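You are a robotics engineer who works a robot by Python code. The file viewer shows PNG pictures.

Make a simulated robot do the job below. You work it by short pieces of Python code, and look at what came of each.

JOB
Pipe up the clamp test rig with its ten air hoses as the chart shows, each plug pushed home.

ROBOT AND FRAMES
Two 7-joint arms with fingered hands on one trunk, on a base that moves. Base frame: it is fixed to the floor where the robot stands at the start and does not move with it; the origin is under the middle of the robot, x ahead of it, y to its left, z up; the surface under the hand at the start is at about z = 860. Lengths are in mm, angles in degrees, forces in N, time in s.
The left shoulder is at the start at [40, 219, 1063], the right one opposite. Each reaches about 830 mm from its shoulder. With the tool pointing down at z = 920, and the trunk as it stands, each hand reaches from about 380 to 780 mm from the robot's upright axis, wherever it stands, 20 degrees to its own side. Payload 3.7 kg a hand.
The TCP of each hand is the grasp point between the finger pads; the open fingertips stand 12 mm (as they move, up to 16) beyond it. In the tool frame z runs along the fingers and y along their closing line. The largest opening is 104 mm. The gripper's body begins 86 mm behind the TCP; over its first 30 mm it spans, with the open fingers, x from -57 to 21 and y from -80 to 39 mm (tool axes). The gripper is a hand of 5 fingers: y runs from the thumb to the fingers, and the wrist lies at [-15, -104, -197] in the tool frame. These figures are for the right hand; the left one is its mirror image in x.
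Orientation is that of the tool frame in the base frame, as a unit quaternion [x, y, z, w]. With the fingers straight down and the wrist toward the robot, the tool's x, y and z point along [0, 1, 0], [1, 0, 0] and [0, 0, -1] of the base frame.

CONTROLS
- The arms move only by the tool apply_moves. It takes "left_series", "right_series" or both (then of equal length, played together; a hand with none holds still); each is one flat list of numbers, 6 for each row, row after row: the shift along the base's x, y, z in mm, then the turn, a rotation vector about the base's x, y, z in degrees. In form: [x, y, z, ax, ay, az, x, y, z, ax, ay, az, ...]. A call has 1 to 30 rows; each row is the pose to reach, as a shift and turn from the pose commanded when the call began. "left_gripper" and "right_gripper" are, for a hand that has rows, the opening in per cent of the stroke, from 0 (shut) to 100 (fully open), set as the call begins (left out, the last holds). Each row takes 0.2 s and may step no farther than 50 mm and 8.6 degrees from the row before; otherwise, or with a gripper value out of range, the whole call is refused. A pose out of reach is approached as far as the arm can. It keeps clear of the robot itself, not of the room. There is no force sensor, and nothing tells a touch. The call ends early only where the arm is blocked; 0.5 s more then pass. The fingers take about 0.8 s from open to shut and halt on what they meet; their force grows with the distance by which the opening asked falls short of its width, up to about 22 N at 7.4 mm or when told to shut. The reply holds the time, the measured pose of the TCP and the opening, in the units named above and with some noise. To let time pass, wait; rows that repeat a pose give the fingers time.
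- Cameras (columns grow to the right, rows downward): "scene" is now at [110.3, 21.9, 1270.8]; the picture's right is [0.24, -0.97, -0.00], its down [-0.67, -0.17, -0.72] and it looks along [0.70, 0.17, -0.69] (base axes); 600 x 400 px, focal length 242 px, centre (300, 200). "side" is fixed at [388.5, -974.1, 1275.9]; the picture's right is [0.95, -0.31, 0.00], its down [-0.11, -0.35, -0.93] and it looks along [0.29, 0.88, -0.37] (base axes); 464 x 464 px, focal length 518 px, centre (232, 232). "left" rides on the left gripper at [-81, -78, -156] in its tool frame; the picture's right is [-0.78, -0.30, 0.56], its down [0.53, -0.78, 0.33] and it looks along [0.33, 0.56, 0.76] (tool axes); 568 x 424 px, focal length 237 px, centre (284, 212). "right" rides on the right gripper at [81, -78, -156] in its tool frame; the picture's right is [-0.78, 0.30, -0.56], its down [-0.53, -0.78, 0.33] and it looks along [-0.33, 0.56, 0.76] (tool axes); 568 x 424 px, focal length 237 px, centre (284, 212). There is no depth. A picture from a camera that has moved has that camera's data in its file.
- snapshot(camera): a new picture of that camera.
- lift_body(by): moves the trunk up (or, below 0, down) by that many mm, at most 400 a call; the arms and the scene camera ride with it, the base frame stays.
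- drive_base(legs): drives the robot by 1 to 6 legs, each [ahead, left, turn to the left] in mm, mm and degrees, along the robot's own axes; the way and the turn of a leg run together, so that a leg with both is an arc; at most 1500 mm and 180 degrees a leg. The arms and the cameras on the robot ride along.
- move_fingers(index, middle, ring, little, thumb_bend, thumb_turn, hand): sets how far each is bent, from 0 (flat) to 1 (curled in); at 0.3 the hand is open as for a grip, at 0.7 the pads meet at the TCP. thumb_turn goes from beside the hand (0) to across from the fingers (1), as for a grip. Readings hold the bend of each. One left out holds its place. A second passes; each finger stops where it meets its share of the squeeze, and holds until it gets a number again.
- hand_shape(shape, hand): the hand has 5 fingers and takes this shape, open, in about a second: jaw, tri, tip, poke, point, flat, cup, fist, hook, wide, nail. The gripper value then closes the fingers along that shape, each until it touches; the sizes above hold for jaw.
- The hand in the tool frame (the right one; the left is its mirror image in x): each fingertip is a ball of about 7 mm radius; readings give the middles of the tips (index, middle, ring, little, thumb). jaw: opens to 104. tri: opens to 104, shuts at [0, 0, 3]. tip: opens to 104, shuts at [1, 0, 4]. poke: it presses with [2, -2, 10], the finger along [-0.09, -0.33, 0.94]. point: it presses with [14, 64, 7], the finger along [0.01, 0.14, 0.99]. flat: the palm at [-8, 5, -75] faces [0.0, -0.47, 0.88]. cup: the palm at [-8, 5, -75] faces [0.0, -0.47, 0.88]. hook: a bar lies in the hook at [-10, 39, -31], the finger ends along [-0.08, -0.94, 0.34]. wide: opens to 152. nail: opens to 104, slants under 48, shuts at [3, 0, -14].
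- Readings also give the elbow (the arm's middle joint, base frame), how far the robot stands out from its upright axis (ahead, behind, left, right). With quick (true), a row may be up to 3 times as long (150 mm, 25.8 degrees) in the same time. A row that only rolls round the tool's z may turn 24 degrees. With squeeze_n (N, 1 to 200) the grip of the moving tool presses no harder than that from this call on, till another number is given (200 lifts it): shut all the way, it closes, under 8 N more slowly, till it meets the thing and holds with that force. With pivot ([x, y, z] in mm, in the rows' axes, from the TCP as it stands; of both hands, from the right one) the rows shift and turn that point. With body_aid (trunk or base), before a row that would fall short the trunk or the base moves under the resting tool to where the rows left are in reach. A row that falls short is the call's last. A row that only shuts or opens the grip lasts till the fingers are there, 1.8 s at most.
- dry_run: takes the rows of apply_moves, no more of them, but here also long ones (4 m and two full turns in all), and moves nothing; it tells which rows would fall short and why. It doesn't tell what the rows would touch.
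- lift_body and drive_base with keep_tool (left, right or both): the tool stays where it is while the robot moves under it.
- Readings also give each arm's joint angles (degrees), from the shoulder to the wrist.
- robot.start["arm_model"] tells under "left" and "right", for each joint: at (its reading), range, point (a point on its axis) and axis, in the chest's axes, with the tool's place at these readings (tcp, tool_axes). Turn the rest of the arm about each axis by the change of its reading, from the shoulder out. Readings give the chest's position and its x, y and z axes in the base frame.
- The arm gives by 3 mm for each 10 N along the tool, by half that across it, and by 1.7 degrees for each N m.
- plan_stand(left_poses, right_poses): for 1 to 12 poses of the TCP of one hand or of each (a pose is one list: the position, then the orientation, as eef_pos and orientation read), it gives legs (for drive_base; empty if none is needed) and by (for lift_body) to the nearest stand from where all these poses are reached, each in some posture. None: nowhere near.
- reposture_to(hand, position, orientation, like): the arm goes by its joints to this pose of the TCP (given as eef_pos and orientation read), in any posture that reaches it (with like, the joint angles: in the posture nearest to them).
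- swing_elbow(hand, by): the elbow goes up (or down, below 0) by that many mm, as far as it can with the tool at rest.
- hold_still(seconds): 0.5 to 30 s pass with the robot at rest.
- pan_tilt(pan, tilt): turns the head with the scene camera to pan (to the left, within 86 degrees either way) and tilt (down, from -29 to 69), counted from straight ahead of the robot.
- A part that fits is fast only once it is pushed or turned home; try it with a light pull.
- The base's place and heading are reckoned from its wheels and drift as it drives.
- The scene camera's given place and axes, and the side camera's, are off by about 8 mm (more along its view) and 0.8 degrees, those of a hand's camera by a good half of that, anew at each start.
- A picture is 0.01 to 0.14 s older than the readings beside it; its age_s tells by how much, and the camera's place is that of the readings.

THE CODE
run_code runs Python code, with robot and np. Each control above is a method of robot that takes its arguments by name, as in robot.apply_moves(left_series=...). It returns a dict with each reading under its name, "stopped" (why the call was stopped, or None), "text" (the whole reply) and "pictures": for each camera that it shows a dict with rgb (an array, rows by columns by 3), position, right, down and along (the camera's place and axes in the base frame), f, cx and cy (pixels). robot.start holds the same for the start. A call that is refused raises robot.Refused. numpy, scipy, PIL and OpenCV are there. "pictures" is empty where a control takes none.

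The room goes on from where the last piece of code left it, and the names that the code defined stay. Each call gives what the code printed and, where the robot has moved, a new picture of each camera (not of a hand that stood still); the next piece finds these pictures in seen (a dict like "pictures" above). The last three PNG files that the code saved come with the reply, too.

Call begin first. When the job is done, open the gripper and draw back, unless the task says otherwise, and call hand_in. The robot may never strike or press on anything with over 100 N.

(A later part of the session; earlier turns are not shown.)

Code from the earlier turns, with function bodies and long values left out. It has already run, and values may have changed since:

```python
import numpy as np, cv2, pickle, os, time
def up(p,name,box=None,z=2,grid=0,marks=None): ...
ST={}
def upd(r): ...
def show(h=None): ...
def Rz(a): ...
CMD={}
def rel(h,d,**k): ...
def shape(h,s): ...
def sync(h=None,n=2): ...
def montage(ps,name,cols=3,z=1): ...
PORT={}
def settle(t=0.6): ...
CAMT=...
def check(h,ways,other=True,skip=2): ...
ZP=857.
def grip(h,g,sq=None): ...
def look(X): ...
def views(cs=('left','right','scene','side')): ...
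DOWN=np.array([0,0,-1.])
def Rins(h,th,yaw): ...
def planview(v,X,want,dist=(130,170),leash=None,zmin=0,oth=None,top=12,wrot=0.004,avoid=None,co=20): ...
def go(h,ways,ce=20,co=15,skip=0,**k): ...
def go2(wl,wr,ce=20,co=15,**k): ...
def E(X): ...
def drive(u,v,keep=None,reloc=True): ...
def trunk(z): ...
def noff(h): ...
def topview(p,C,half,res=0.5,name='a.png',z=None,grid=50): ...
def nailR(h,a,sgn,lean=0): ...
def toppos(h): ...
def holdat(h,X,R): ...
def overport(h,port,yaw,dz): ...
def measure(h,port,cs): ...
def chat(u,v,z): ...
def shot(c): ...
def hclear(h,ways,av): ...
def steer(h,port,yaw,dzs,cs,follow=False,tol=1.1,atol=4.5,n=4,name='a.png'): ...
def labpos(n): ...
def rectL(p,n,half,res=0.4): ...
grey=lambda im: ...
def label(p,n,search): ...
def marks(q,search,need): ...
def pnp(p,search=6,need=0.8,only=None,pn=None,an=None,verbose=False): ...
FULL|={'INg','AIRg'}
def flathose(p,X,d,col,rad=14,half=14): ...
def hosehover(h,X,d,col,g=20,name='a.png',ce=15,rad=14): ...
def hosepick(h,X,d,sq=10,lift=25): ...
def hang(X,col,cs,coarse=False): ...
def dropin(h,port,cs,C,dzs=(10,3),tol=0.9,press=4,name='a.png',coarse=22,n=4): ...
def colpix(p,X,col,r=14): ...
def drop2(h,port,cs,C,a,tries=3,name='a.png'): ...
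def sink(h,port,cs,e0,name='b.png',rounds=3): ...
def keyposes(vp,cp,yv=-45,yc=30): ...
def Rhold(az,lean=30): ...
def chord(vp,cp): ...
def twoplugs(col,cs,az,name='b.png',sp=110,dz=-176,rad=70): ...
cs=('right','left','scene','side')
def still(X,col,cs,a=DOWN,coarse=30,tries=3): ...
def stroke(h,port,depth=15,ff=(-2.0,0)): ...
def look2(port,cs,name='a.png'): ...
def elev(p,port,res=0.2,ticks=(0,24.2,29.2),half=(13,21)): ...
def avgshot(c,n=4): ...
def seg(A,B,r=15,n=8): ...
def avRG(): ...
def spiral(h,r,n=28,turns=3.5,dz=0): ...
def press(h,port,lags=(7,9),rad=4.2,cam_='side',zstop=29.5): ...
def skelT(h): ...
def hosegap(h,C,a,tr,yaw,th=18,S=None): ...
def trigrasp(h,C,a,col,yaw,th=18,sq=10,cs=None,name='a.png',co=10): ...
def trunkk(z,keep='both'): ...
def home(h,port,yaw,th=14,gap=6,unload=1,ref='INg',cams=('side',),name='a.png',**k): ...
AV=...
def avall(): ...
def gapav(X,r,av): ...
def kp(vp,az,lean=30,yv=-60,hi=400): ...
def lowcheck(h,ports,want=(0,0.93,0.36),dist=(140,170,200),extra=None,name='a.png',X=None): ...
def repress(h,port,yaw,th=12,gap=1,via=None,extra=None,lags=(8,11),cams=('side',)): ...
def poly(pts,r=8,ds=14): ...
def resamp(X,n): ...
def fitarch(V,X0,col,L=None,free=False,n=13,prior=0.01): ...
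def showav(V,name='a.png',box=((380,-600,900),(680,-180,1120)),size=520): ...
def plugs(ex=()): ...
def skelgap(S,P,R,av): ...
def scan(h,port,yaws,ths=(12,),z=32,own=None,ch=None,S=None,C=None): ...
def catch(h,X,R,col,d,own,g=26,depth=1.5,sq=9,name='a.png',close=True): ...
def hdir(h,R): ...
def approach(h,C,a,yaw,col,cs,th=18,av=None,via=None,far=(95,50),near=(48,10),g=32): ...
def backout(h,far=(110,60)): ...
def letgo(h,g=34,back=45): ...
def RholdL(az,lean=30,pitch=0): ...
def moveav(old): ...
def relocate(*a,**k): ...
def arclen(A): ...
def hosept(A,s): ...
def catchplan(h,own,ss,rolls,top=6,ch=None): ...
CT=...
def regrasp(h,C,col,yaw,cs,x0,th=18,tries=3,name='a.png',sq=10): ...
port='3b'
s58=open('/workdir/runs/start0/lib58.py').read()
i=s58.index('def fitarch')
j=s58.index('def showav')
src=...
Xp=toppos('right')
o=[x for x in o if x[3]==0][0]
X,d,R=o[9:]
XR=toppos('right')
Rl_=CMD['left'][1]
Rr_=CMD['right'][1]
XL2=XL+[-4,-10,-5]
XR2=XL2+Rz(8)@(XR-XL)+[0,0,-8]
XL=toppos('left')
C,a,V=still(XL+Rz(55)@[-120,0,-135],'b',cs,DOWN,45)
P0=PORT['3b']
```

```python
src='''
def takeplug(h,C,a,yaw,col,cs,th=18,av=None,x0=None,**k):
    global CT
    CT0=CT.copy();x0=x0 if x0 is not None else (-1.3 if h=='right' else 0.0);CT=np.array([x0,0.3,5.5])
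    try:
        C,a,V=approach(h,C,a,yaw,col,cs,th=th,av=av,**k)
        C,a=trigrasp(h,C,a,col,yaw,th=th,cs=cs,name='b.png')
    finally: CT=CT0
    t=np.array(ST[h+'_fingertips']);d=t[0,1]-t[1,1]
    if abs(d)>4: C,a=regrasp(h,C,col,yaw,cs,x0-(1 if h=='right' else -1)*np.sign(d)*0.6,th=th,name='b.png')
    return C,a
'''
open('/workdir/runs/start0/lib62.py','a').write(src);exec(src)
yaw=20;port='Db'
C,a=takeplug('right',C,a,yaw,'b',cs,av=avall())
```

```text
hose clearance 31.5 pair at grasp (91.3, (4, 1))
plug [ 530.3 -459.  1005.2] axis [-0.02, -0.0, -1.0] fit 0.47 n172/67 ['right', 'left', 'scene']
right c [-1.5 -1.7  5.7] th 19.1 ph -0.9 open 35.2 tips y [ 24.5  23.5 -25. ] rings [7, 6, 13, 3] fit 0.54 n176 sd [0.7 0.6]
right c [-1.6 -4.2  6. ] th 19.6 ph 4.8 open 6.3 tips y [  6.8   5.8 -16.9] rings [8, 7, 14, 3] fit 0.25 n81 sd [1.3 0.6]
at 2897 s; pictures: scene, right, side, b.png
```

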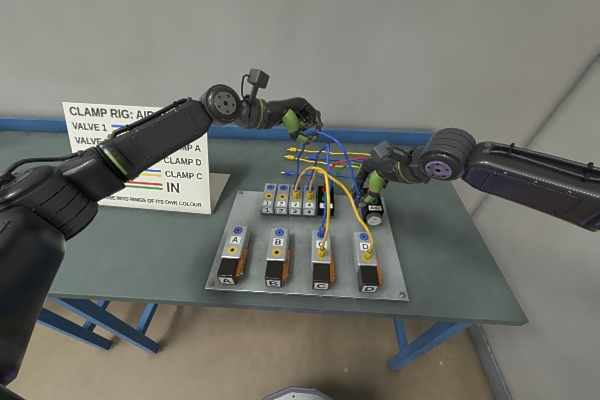

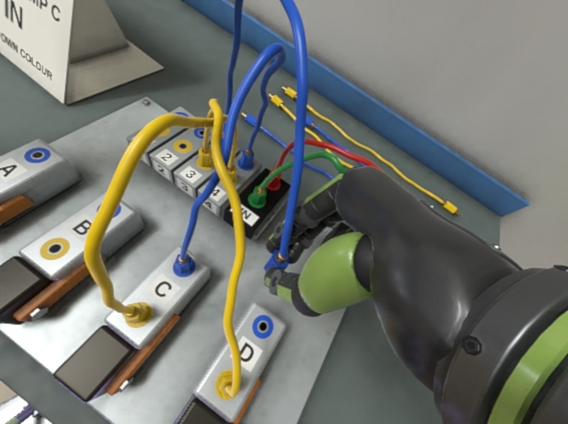

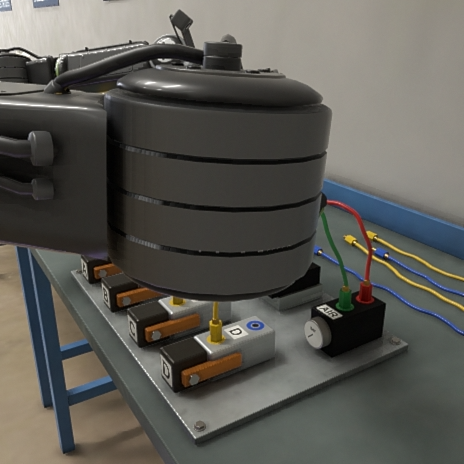

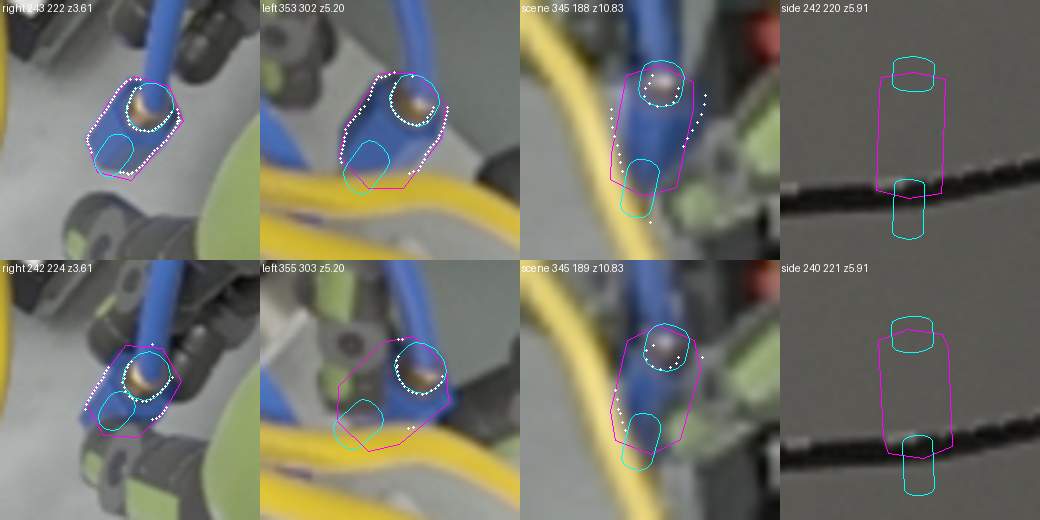

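```python
letgo('left',24,50);P,R=CMD['left'];go('left',(P+[-40,70,20],R));sync('left',1);grip('left',0)
yaw=22;w=overport('right',port,yaw,35);P,R=CMD['right']
go('right',[(P*0.5+w[0]*0.5+[6,-6,8],R),w],step=8,astep=3,ce=4);settle(1)
upd(robot.swing_elbow(hand='right',by=150));sync()
e,tl,V,im=measure('right',port,cs);montage(im,'a.png',4);show()
Xc=PORT[port]+[0,0,76];AV['3b']=fitarch(V,np.array([P0+[0,0,30],P0+[-20,-25,130],(P0+Xc)/2+[0,0,160],Xc+[25,35,90],Xc]),'b',L=400);showav(V,'b.png')
w=planview('left',PORT[port]+[0,0,25],[-0.8,0.5,0.35],dist=(180,220,250),avoid=avall()+[0,0,0,14])
via=(E([400,-300,1130.]),w[1]);print(hclear('left',[via,w],avall()));check('left',[via,w]);cp=w[0]+w[1]@CAMT['left'][0];print(cp,PORT[port],PORT['Dy'],PORT['Cy'])
```

```text
tip-port [-3.2  1.9 35.6] tilt 6.3 c [-1.7 -3.6  6.8] th 16 ph -1 fit 0.43 n132 lag [-0.1  0.  -0. ] [10, 11, 12, 6]
left T [ 560.9 -246.4 1174.8] z [-0.05, -0.76, -0.65] y [0.95, -0.24, 0.21] open 0.0 q [78.2, 47.1, -64.2, 82.6, 114.8, -47.2, 15.1] elb [ 213.    48.9 1196.7]
right T [ 504.2 -492.3  971.2] z [-0.19, 0.28, -0.94] y [0.93, 0.37, -0.08] open 5.7 q [119.1, 33.9, -146.8, 103.4, 91.5, -12.6, 56.7] elb [ 302.2 -774.1 1348.4]
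b len 405 apex [ 591.8 -394.6 1101.9] cost 277
view left (15, -15, -45, (0.75, -0.4), 220) off 3 P [ 506.3 -335.   963.5] {'env': np.float64(47.0), 'oth': np.float64(116.0), 'mg': np.float64(30.0), 'el': array([ 188.,  -11., 1041.])}
20.2
left ikerr 38.8 env (50.0, 'clamps', 5) other (116.2, (3, 3)) q [ 46.8  34.4 -80.8 113.8 -30.2 -59.   71.2] elb [ 193.1   -9.3 1048.1]
[ 322.5 -381.5  995.8] [ 499.6 -494.3  904.9] [ 439.9 -500.6  904.9] [ 428.3 -391.2  904.9]
at 2909 s; pictures: scene, right, left, side, a.png, b.png
```

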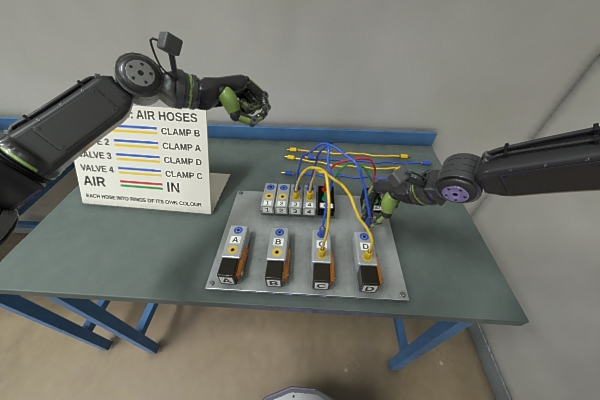

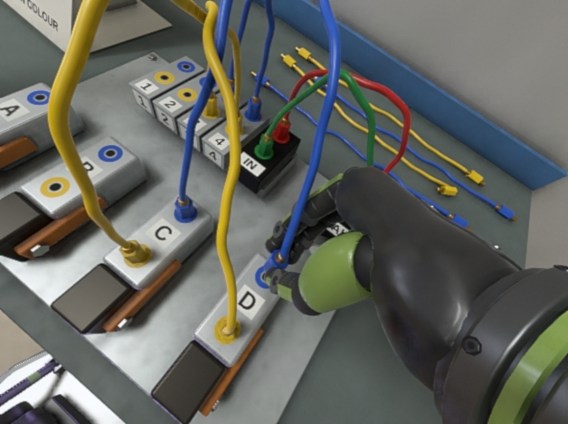

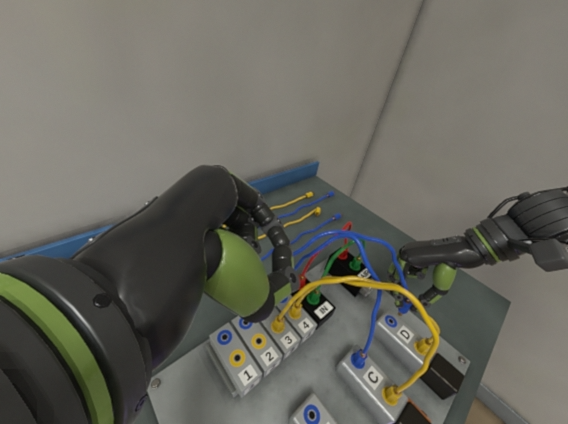

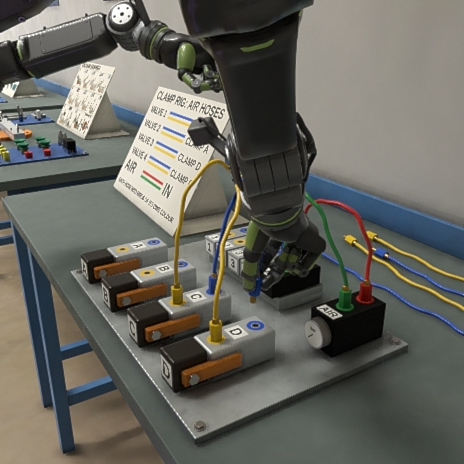

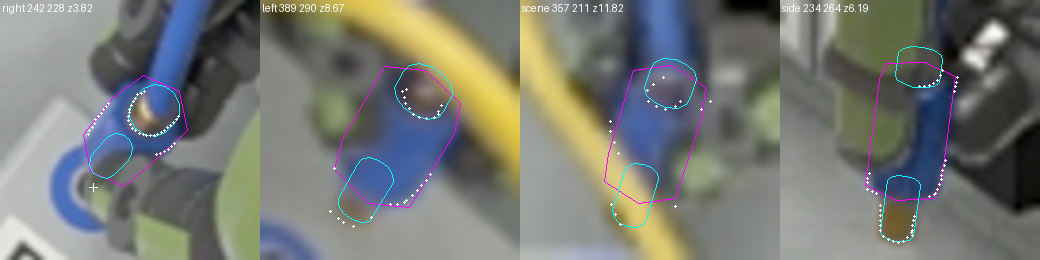

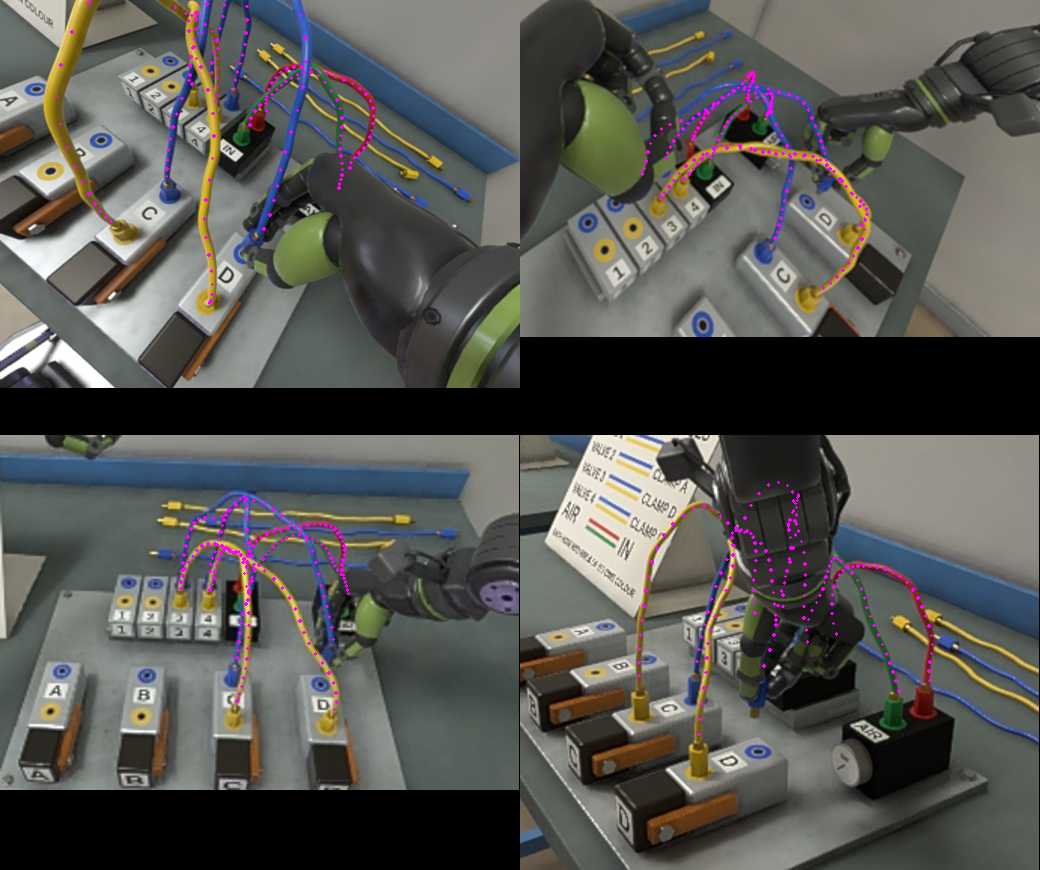

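```python
upd(robot.swing_elbow(hand='right',by=-40));sync();show('right')
via=(w[0]+[-10,70,90],w[1]);print(hclear('left',[via,w],avall()));check('left',[via,w])
go('left',[via,w],ce=10);settle(1);sync()
for i in range(2): e,tl,V,im=measure('right',port,cs)
montage(im,'b.png',4)
e,V=steer('right',port,yaw,[18,9,3],cs)
```

```text
right T [ 503.5 -494.1  971.6] z [-0.19, 0.28, -0.94] y [0.93, 0.37, -0.08] open 5.7 q [111.9, 40.9, -134.5, 103.5, 85.1, -22.4, 56.1] elb [ 294.2 -802.5 1312. ]
20.2
left ikerr 0.0 env (50.0, 'clamps', 5) other (117.6, (3, 3)) q [ 47.2  34.5 -81.6 113.7 -30.4 -59.2  72. ] elb [ 194.4   -9.  1050.9]
tip-port [-4.1  1.7 35.3] tilt 6.8 c [-2.2 -3.5  6.9] th 16 ph -1 fit 0.41 n210 lag [0. 0. 0.] [6, 4, 8, 5]
tip-port [-4.1  1.7 35.3] tilt 6.7 c [-2.2 -3.5  7. ] th 16 ph -1 fit 0.43 n211 lag [0. 0. 0.] [6, 4, 8, 6]
tip-port [-4.1  1.7 35.3] tilt 6.8 c [-2.3 -3.5  7. ] th 16 ph -1 fit 0.41 n212 lag [0. 0. 0.] [6, 4, 8, 5]
tip-port [-0.4  1.  17.5] tilt 1.4 c [-1.5 -4.   7.7] th 15 ph -2 fit 0.45 n216 lag [ 1.3  1.3 -0.8] [5, 3, 8, 6]
tip-port [ 0.3 -0.1  8.8] tilt 1.2 c [ 0.6 -4.2  8. ] th 16 ph -1 fit 0.37 n207 lag [ 2.7  0.2 -0.4] [5, 3, 7, 4]
tip-port [-0.8  0.5  2.6] tilt 1.2 c [-1.3 -3.5  8.4] th 16 ph -1 fit 0.42 n194 lag [ 0.9  0.2 -0.5] [3, 3, 7, 5]
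tip-port [0.4 0.5 2.6] tilt 1.6 c [-1.5 -5.4  8.3] th 15 ph -1 fit 0.44 n198 lag [ 1.9  1.9 -0.5] [3, 2, 7, 4]
tip-port [ 0.5 -0.1  3.4] tilt 2.1 c [ 0.3 -3.5  8.9] th 15 ph -1 fit 0.35 n196 lag [ 2.6 -0.4 -0.6] [3, 2, 7, 5]
=> e [ 0.5 -0.7  3.4] tilt 1.7
at 2922 s; pictures: scene, right, left, side, b.png, a.png
```

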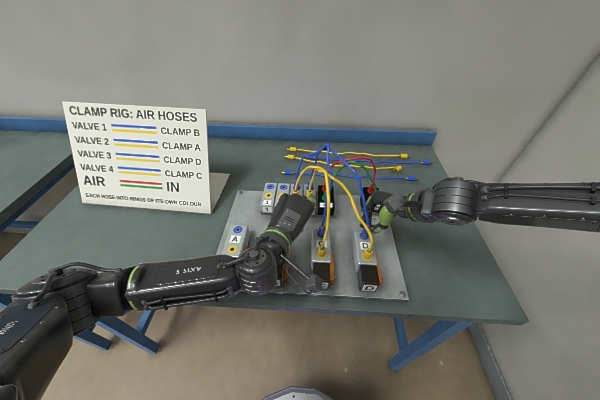

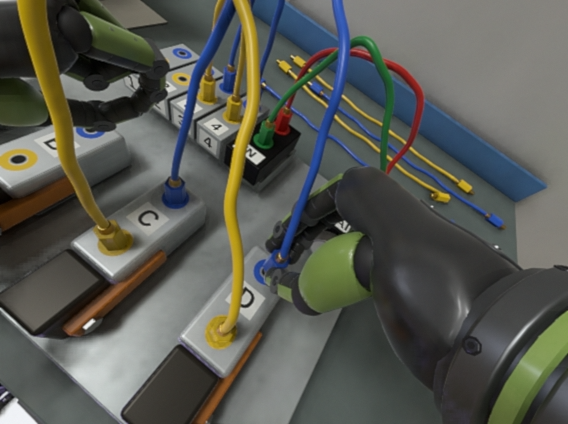

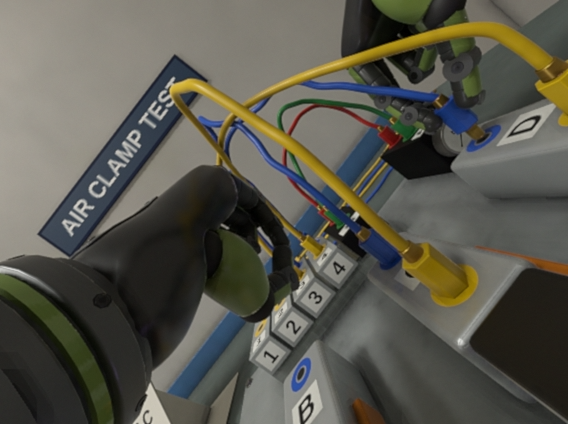

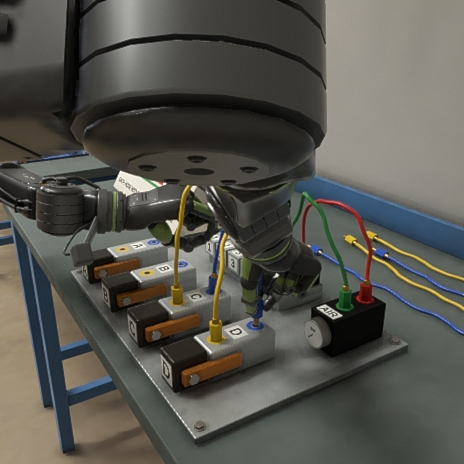

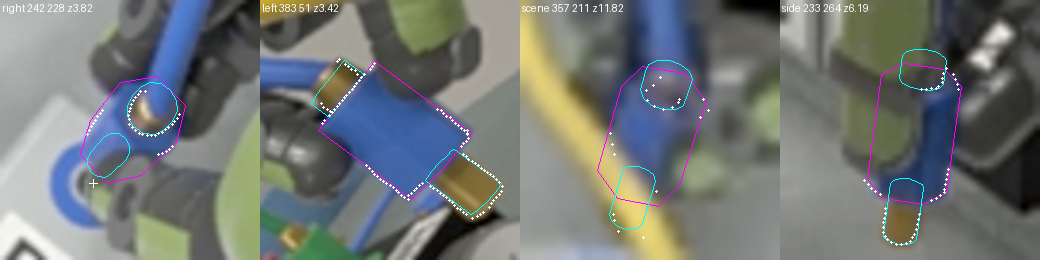

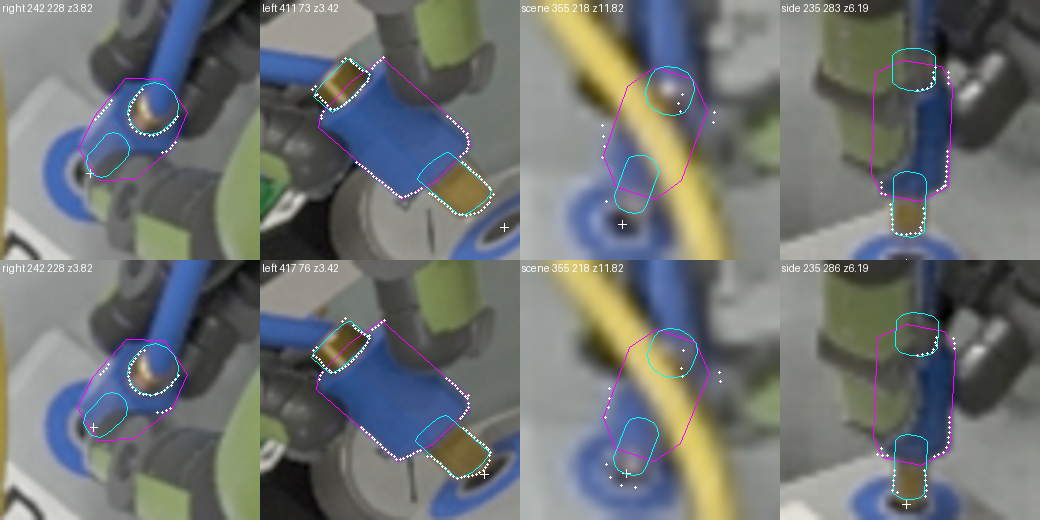

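```python
e=sink('right',port,cs,e)
if e[2]<-3.5 and np.linalg.norm(e[:2])<2.8:
    home('right',port,yaw,th=14,gap=12+e[2],cams=('left',),lags=(7,9,11),zstop=29.0,cam_='left')
    p=avgshot('left');montage([elev(p,k,0.1) for k in('Db','Cy','Cb','4y')],'c.png',4)
```

```text
[ 0.9  0.5 -3.1] lag 0.9 | [ 1.2  1.6 -6.9] lag 0.6
tip-port [ 0.4  1.2 -6.3] tilt 2.3 c [-0.1 -5.   8.1] th 15 ph -0 fit 0.40 n147 lag [3.2 1.4 0.9] [2, 2, 7, 4]
c[ 0.3 -0.1] z38.3 | p lag8 z37.8 r10.0 c[-1.7  0.6] | w lag5 z33.7 r9.2 c[-0.3  0.2] | p lag8 z33.0 r9.2 c[-1.6 -2.5] | w lag5 z29.8 r9.5 c[-2.1  0.2] | p lag12 z31.4 r9.3 c[-1.9 -1.3] | w lag10 z28.1 r10.3 c[-3.   0.7]
at 2969 s; pictures: scene, right, side, b.png, a.png, c.png
```

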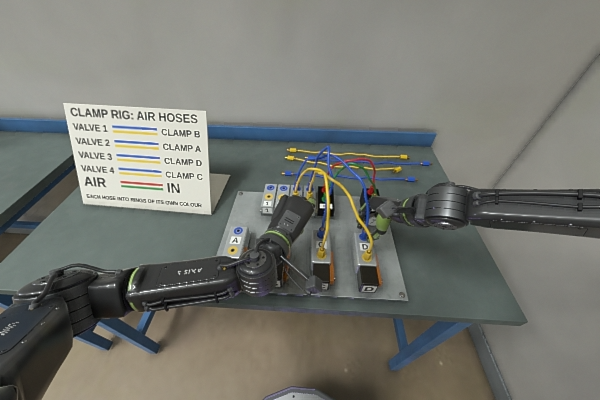

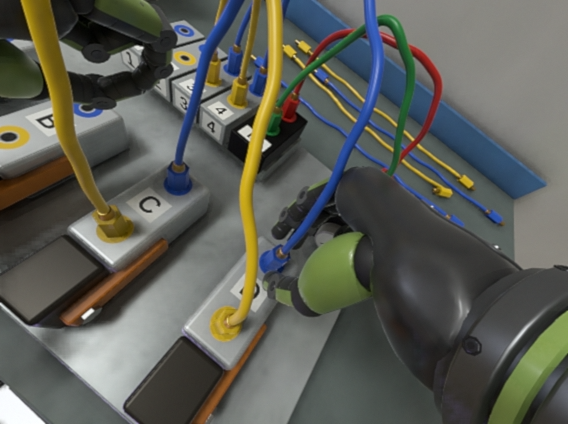

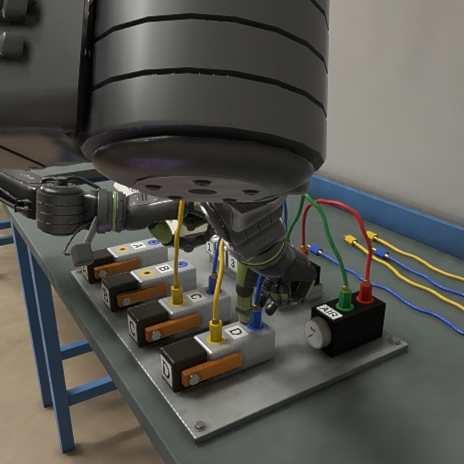

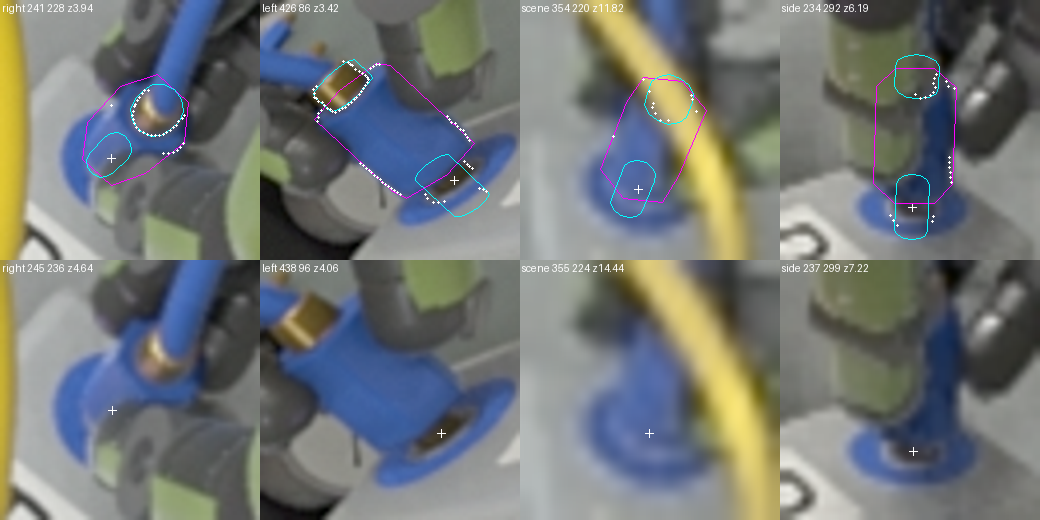

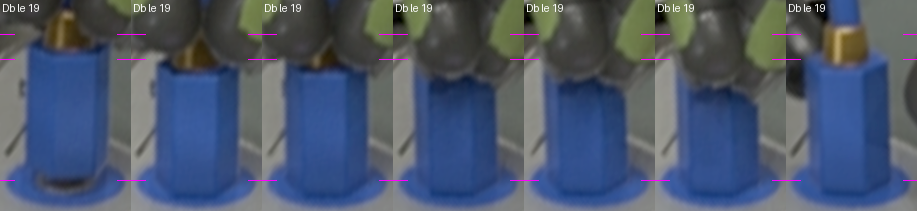

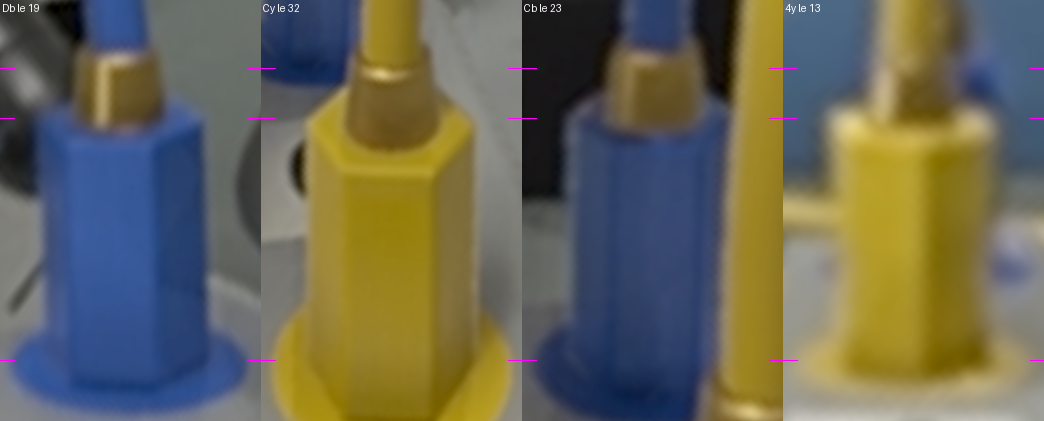

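```python
FULL.add('Db');backout('right',(70,110));rel('right',[0,-40,70])
P,R=CMD['left'];go('left',[via,(E([470,-230,1200.]),Rins('left',22,-35))],ce=10);sync();show()
V=views(cs);P1=PORT['Db']
AV['3b']=fitarch(V,np.array([P0+[0,0,30],P0+[-15,-20,130],(P0+P1)/2+[20,10,195],P1+[25,35,120],P1+[0,0,30]]),'b',L=400,caps=(12,4))
for k,c in(('4b','b'),('3y','y'),('4y','y'),('g','g'),('r','r')): AV[k]=fitarch(V,AV[k],c,L=402 if c in'by' else 272,prior=0.05,caps=(5,4))
showav(V,'b.png')
scan('right','AIRg',range(-60,61,15),(15,),own='g')
```

```text
left T [ 466.  -180.3 1202.5] z [-0.21, -0.31, -0.93] y [0.82, -0.57, 0.01] open 0.0 q [95.5, 53.4, -70.6, 88.1, 113.3, -76.3, 5.1] elb [ 189.1   71.3 1264.5]
right T [ 525.3 -600.8 1110.5] z [-0.1, 0.22, -0.97] y [0.93, 0.38, -0.0] open 24.1 q [117.1, 61.3, -113.8, 102.0, 100.2, -48.6, 26.2] elb [ 222.  -881.3 1307.8]
b len 426 apex [ 584.3 -386.4 1091.6] cost 419
b len 391 apex [ 574.8 -378.1 1113. ] cost 409
y len 395 apex [ 529.1 -378.4 1071.6] cost 231
y len 387 apex [ 496.7 -378.3 1098.5] cost 308
g len 269 apex [ 604.4 -448.1 1055. ] cost 794
r len 274 apex [ 641.4 -452.  1043.7] cost 1233
15 -60 {'g': (7, 7), 'r': (19, 19), '3b': (6, 6), 'plugs': (16, 16)} mg 17 env (45.6, 'air')
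15 -45 {'g': (15, 15), 'r': (14, 14), 'plugs': (12, 12)} mg 26 env (45.5, 'air')
15 -30 {'g': (18, 18), 'r': (8, 8), 'plugs': (9, 9)} mg 37 env (45.5, 'air')
15 -15 {'r': (3, 3), 'plugs': (7, 7)} mg 49 env (45.5, 'air')
15 0 {'r': (1, 1), 'plugs': (8, 8)} mg 56 env (45.5, 'air')
15 15 {'r': (-3, -3), 'plugs': (5, 5)} mg 51 env (45.5, 'air')
15 30 {'g': (20, 20), 'r': (-3, -3), 'plugs': (3, 3)} mg 43 env (45.5, 'air')
15 45 {'g': (16, 16), 'r': (-8, -8), 'plugs': (5, -1)} mg 31 env (45.5, 'air')
15 60 {'g': (13, 13), 'r': (-11, -11), 'plugs': (10, -4)} mg 13 env (45.5, 'air')
at 2977 s; pictures: scene, right, left, side, b.png
```

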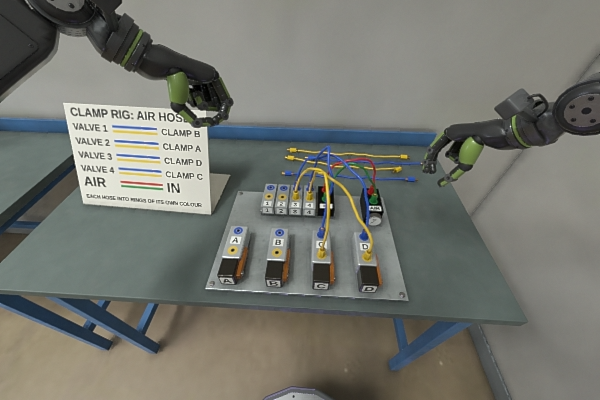

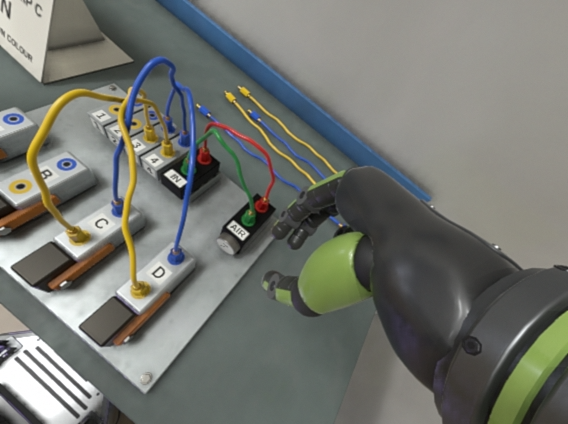

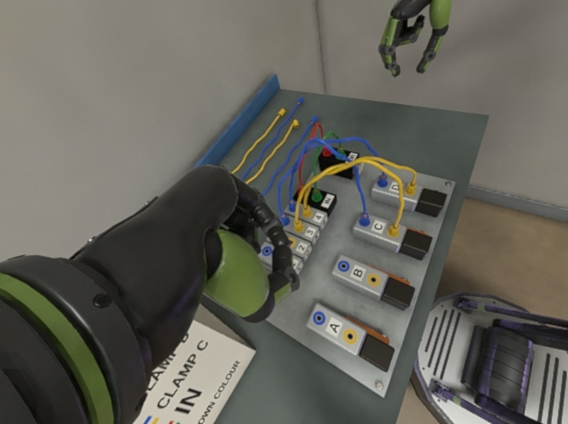

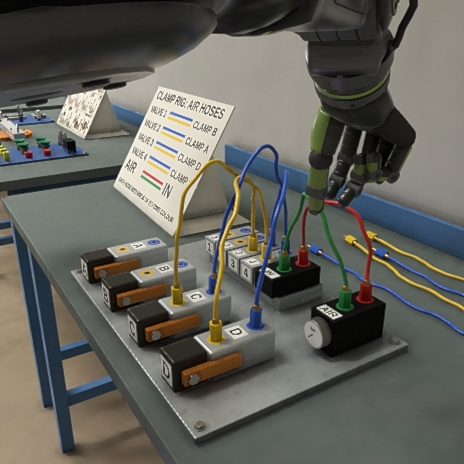

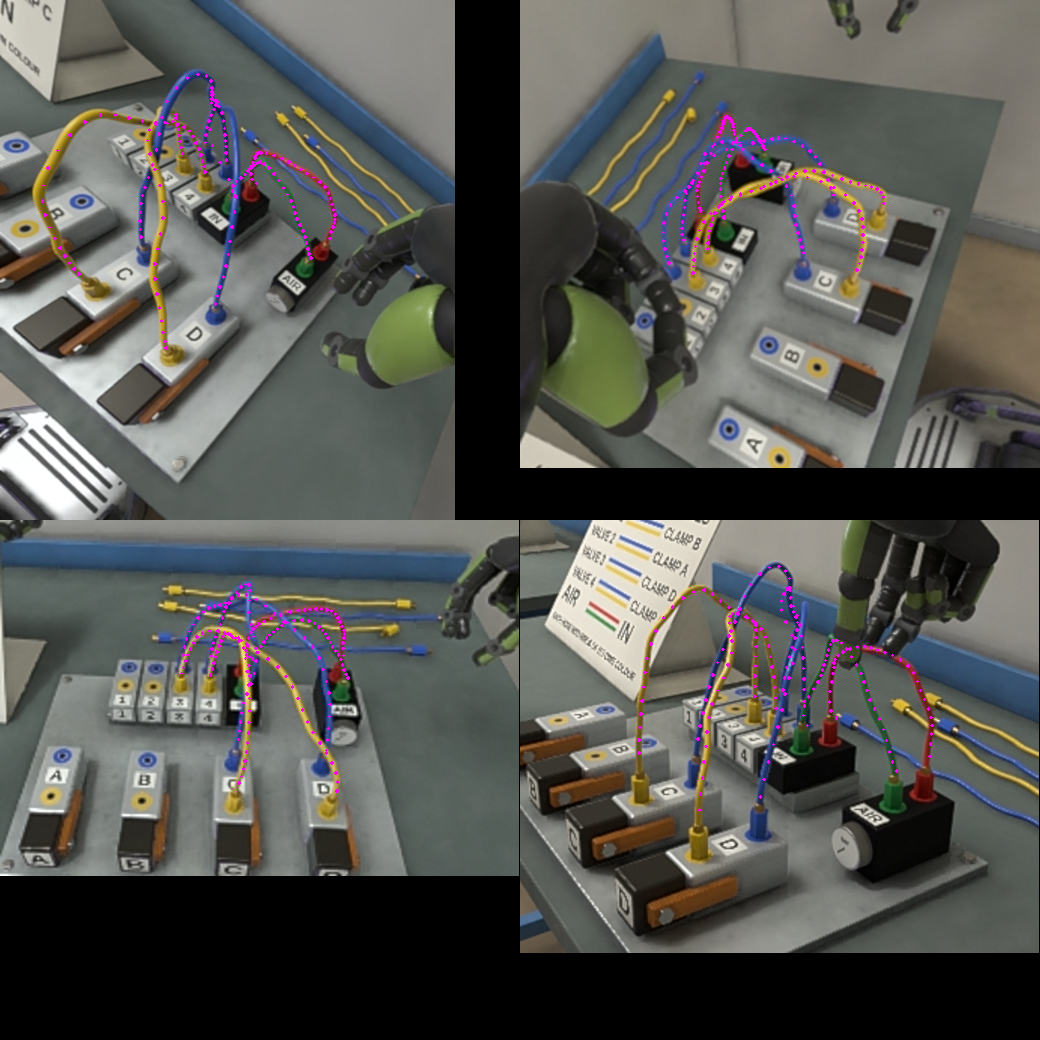

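```python
p0=avgshot('side');repress('right','AIRg',-32,th=14,gap=0.5,lags=(7,9),far=(80,70),zstop=28.5)
backout('right',(80,70));settle();p=avgshot('side')
montage([elev(p0,'AIRg',0.1),elev(p,'AIRg',0.1),elev(p0,'AIRr',0.1),elev(p,'AIRr',0.1)],'a.png',4)
```

```text
hose clearance 25.6
c[0.1 0.9] z32.4 | p lag6 z31.2 r9.7 c[0.4 3.1] | w lag6 z30.3 r9.5 c[-2.3  3.8] | p lag10 z31.4 r7.9 c[-0.   0.6] | w lag11 z31.1 r8.2 c[-0.1  0.8]
at 3013 s; pictures: scene, right, side, b.png, a.png
```

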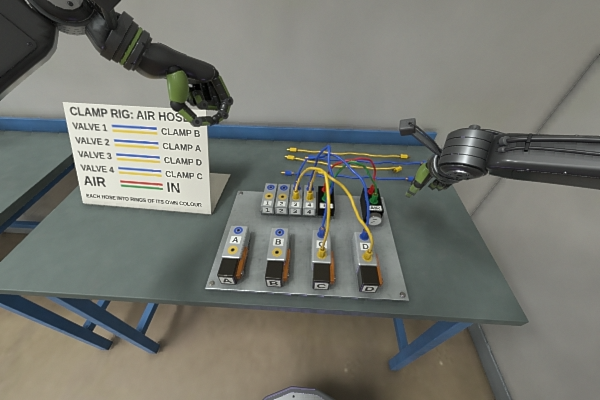

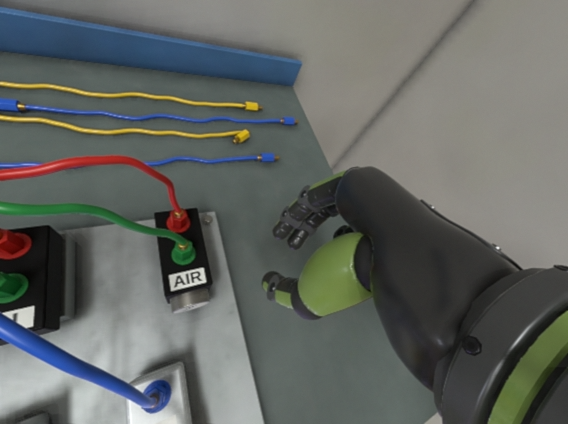

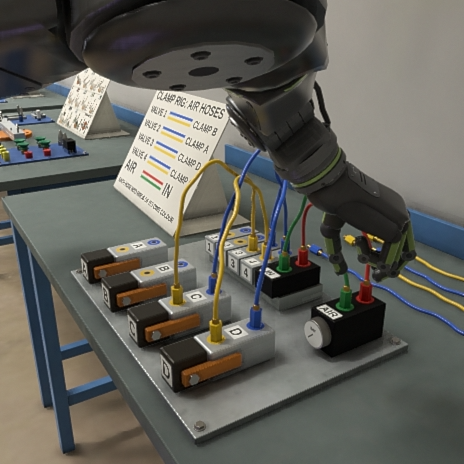

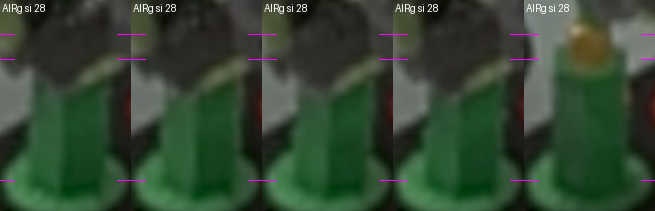

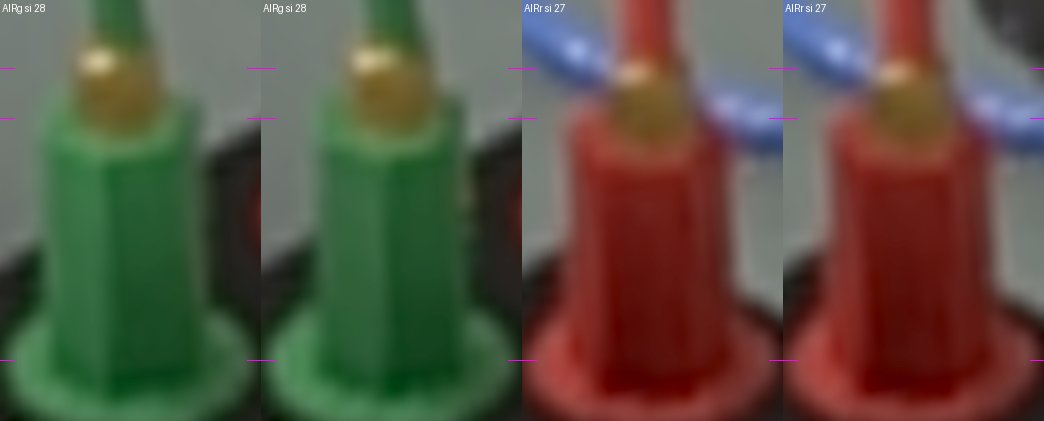

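```python
rel('right',[0,-30,120]);go('right',(E([540,-640,1270]),Rz(5)@nailR('right',[0,1,0],1)));shape('right','nail');grip('right',18)
go('left',(E([400,-230,1340]),Rins('left',25,-25)));shape('left','tri');grip('left',30);sync();show()
drive(140,-470);trunk(1170);look(E([830,-520,860]));settle();show()
V=views(('scene','right'));topview(V['scene'],[860,-490],(330,140),0.7,'a.png')
```

```text
left T [ 396.4 -185.9 1339.8] z [-0.18, -0.38, -0.91] y [0.91, -0.43, -0.0] open 31.1 q [112.1, 55.0, -65.6, 91.5, 117.1, -88.4, 27.8] elb [ 162.5   73.1 1318.2]
right T [ 571.9 -580.3 1271.5] z [0.0, 0.0, -1.0] y [1.0, 0.09, 0.0] open 19.3 q [130.1, 40.3, -107.4, 83.2, 94.4, -74.8, 42.0] elb [ 258.7 -797.5 1392.8]
rig at [-2.53, 66.92, 0.0, 5.4] marks 16 rms 0.04 base [ 137.7 -469.7    0. ]
left T [ 565.7 -221.6 1274.1] z [-0.18, -0.38, -0.91] y [0.91, -0.43, -0.0] open 31.2 q [112.1, 54.8, -65.6, 91.2, 117.0, -88.5, 27.7] elb [ 332.5   37.2 1249.9]
right T [ 743.6 -613.3 1205.4] z [0.0, 0.01, -1.0] y [1.0, 0.09, 0.0] open 19.3 q [130.2, 40.2, -107.5, 83.2, 94.3, -74.5, 42.1] elb [ 431.6 -833.1 1330.4]
at 3033 s; pictures: scene, right, left, side, a.png
```

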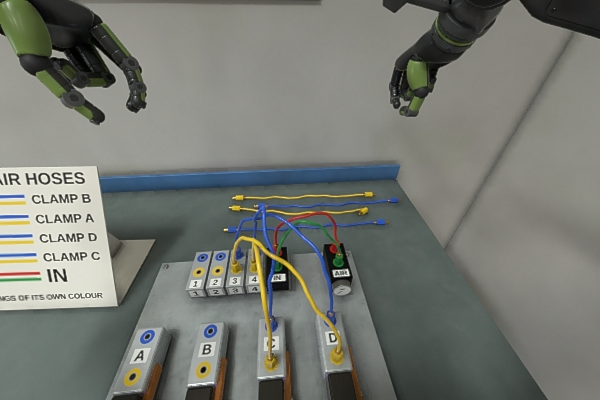

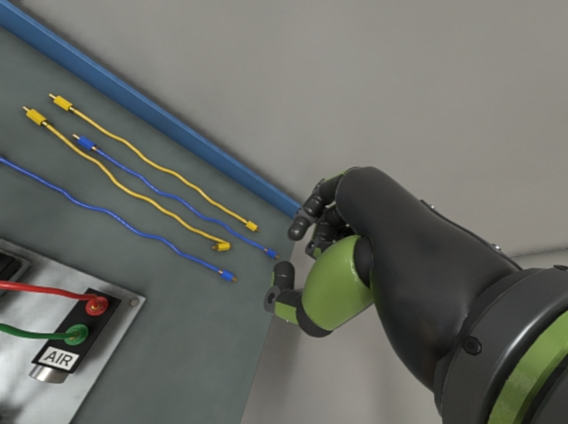

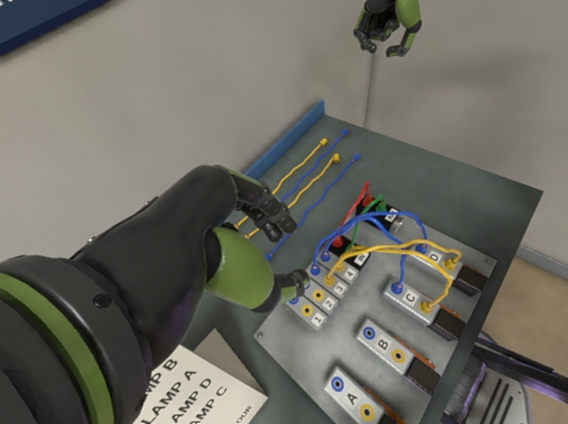

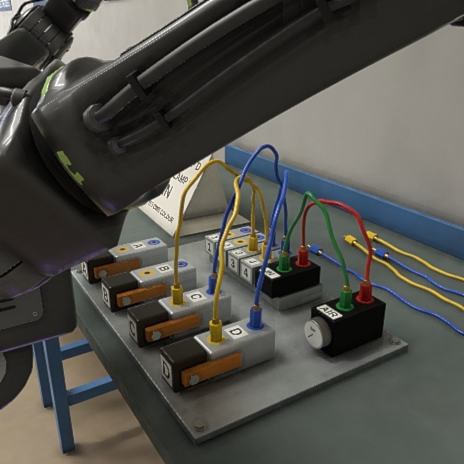

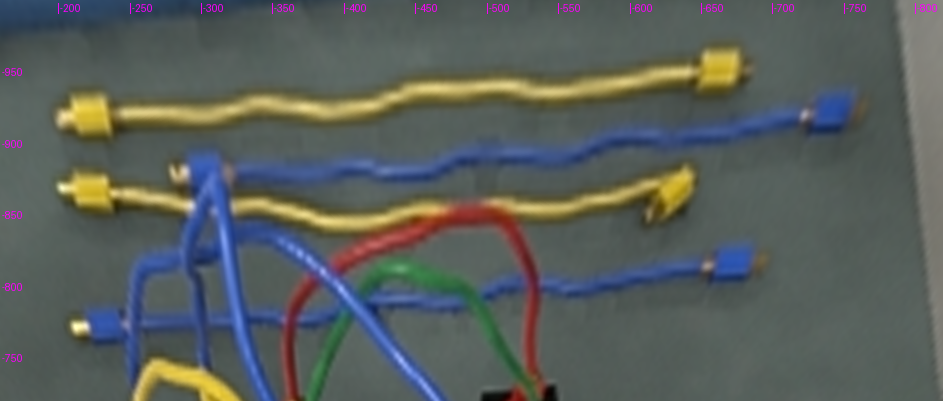

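```python
X=np.array([851.,-443]);d0=[-0.1,1,0];R=nailR('right',d0,1);P=np.r_[X,ZP]-R@noff('right')
ws=[(P+[-10,-18,260],R),(P+[0,-18,90],R)];print(hclear('right',ws,avall()),hclear('right',ws+[(P,R)],avall()));check('right',ws+[(P,R)])
go('right',ws)
X,d=hosehover('right',X,d0,'y')
p=pnp(shot('right'),4);topview(p,[851,-443],(120,80),0.3,'b.png',grid=20)
```

```text
69.2 4.6
right ikerr 0.0 env (2.7, 'table', 2) other (183.8, (17, 3)) q [  86.9    3.7 -118.7   43.2   77.8  -41.5   55. ] elb [ 531.2 -637.8 1141.6]
hose [ 852.1 -442.9  853. ] [-0.27, 0.96, 0.0] peak 130 n 57
at 3038 s; pictures: scene, right, side, a.png, b.png
```

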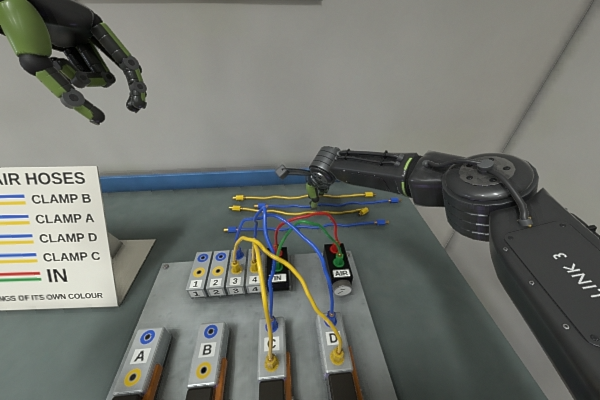

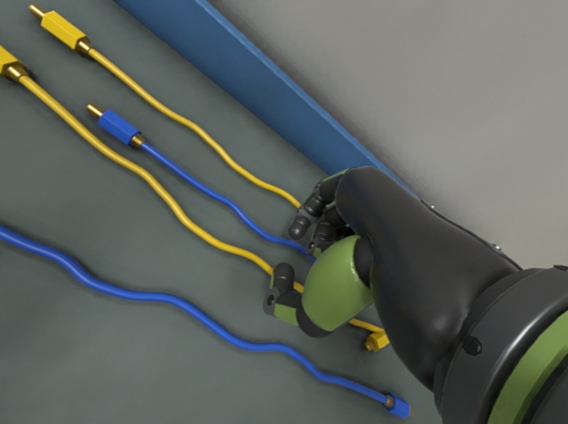

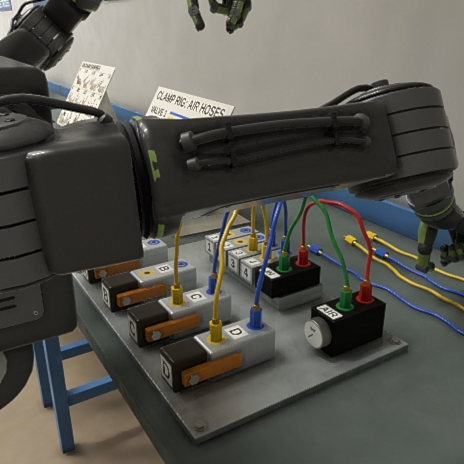

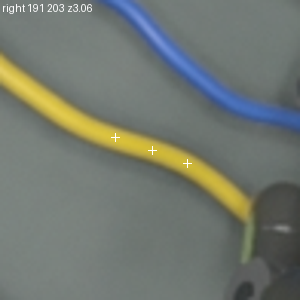

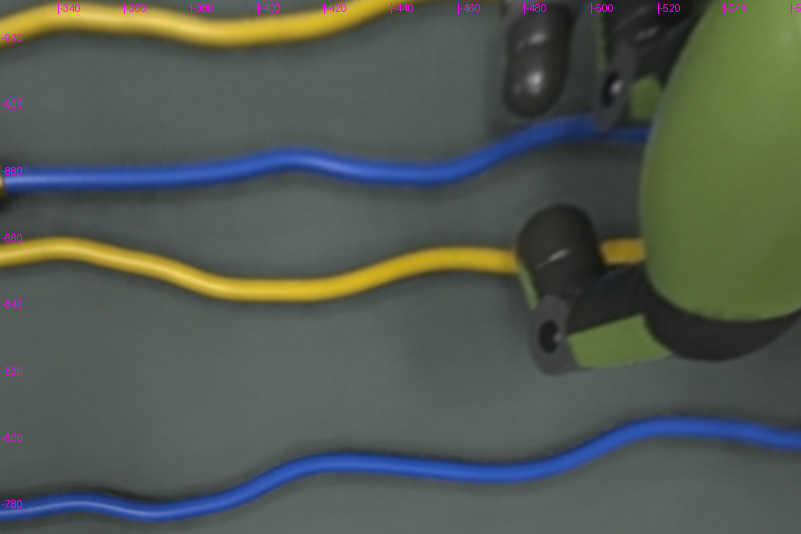

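```python
upd(robot.swing_elbow(hand='right',by=40));sync('right',1)
X,d=hosehover('right',[846,-424],d0,'y',g=15)
hosepick('right',X,(d+np.array(d0))/2,sq=9,lift=30)
rel('right',[0,0,90],step=10);settle()
p=shot('scene');a1=up(p,None,(200,130,420,260),4)
rel('right',[0,0,170],step=12);settle(1)
p=shot('scene');a2=up(p,None,(200,60,420,260),4);montage([a1,a2],'b.png',2);print(ST['right_fingertips'])
```

```text
hose [ 847.3 -423.9  853. ] [-0.18, 0.98, 0.0] peak 129 n 57
down -2 [1.2 1.2 0.8]
open 0.0 [  5.9   3.6 -12.3] [  3.2 -11.6 -14.6] gap 15.2
[[3.4, 3.6, -13.0], [-7.9, -3.1, -57.8], [-25.0, -3.4, -65.2], [-37.3, -5.0, -71.2], [3.8, -11.7, -14.3]]
at 3058 s; pictures: scene, right, side, a.png, b.png
```

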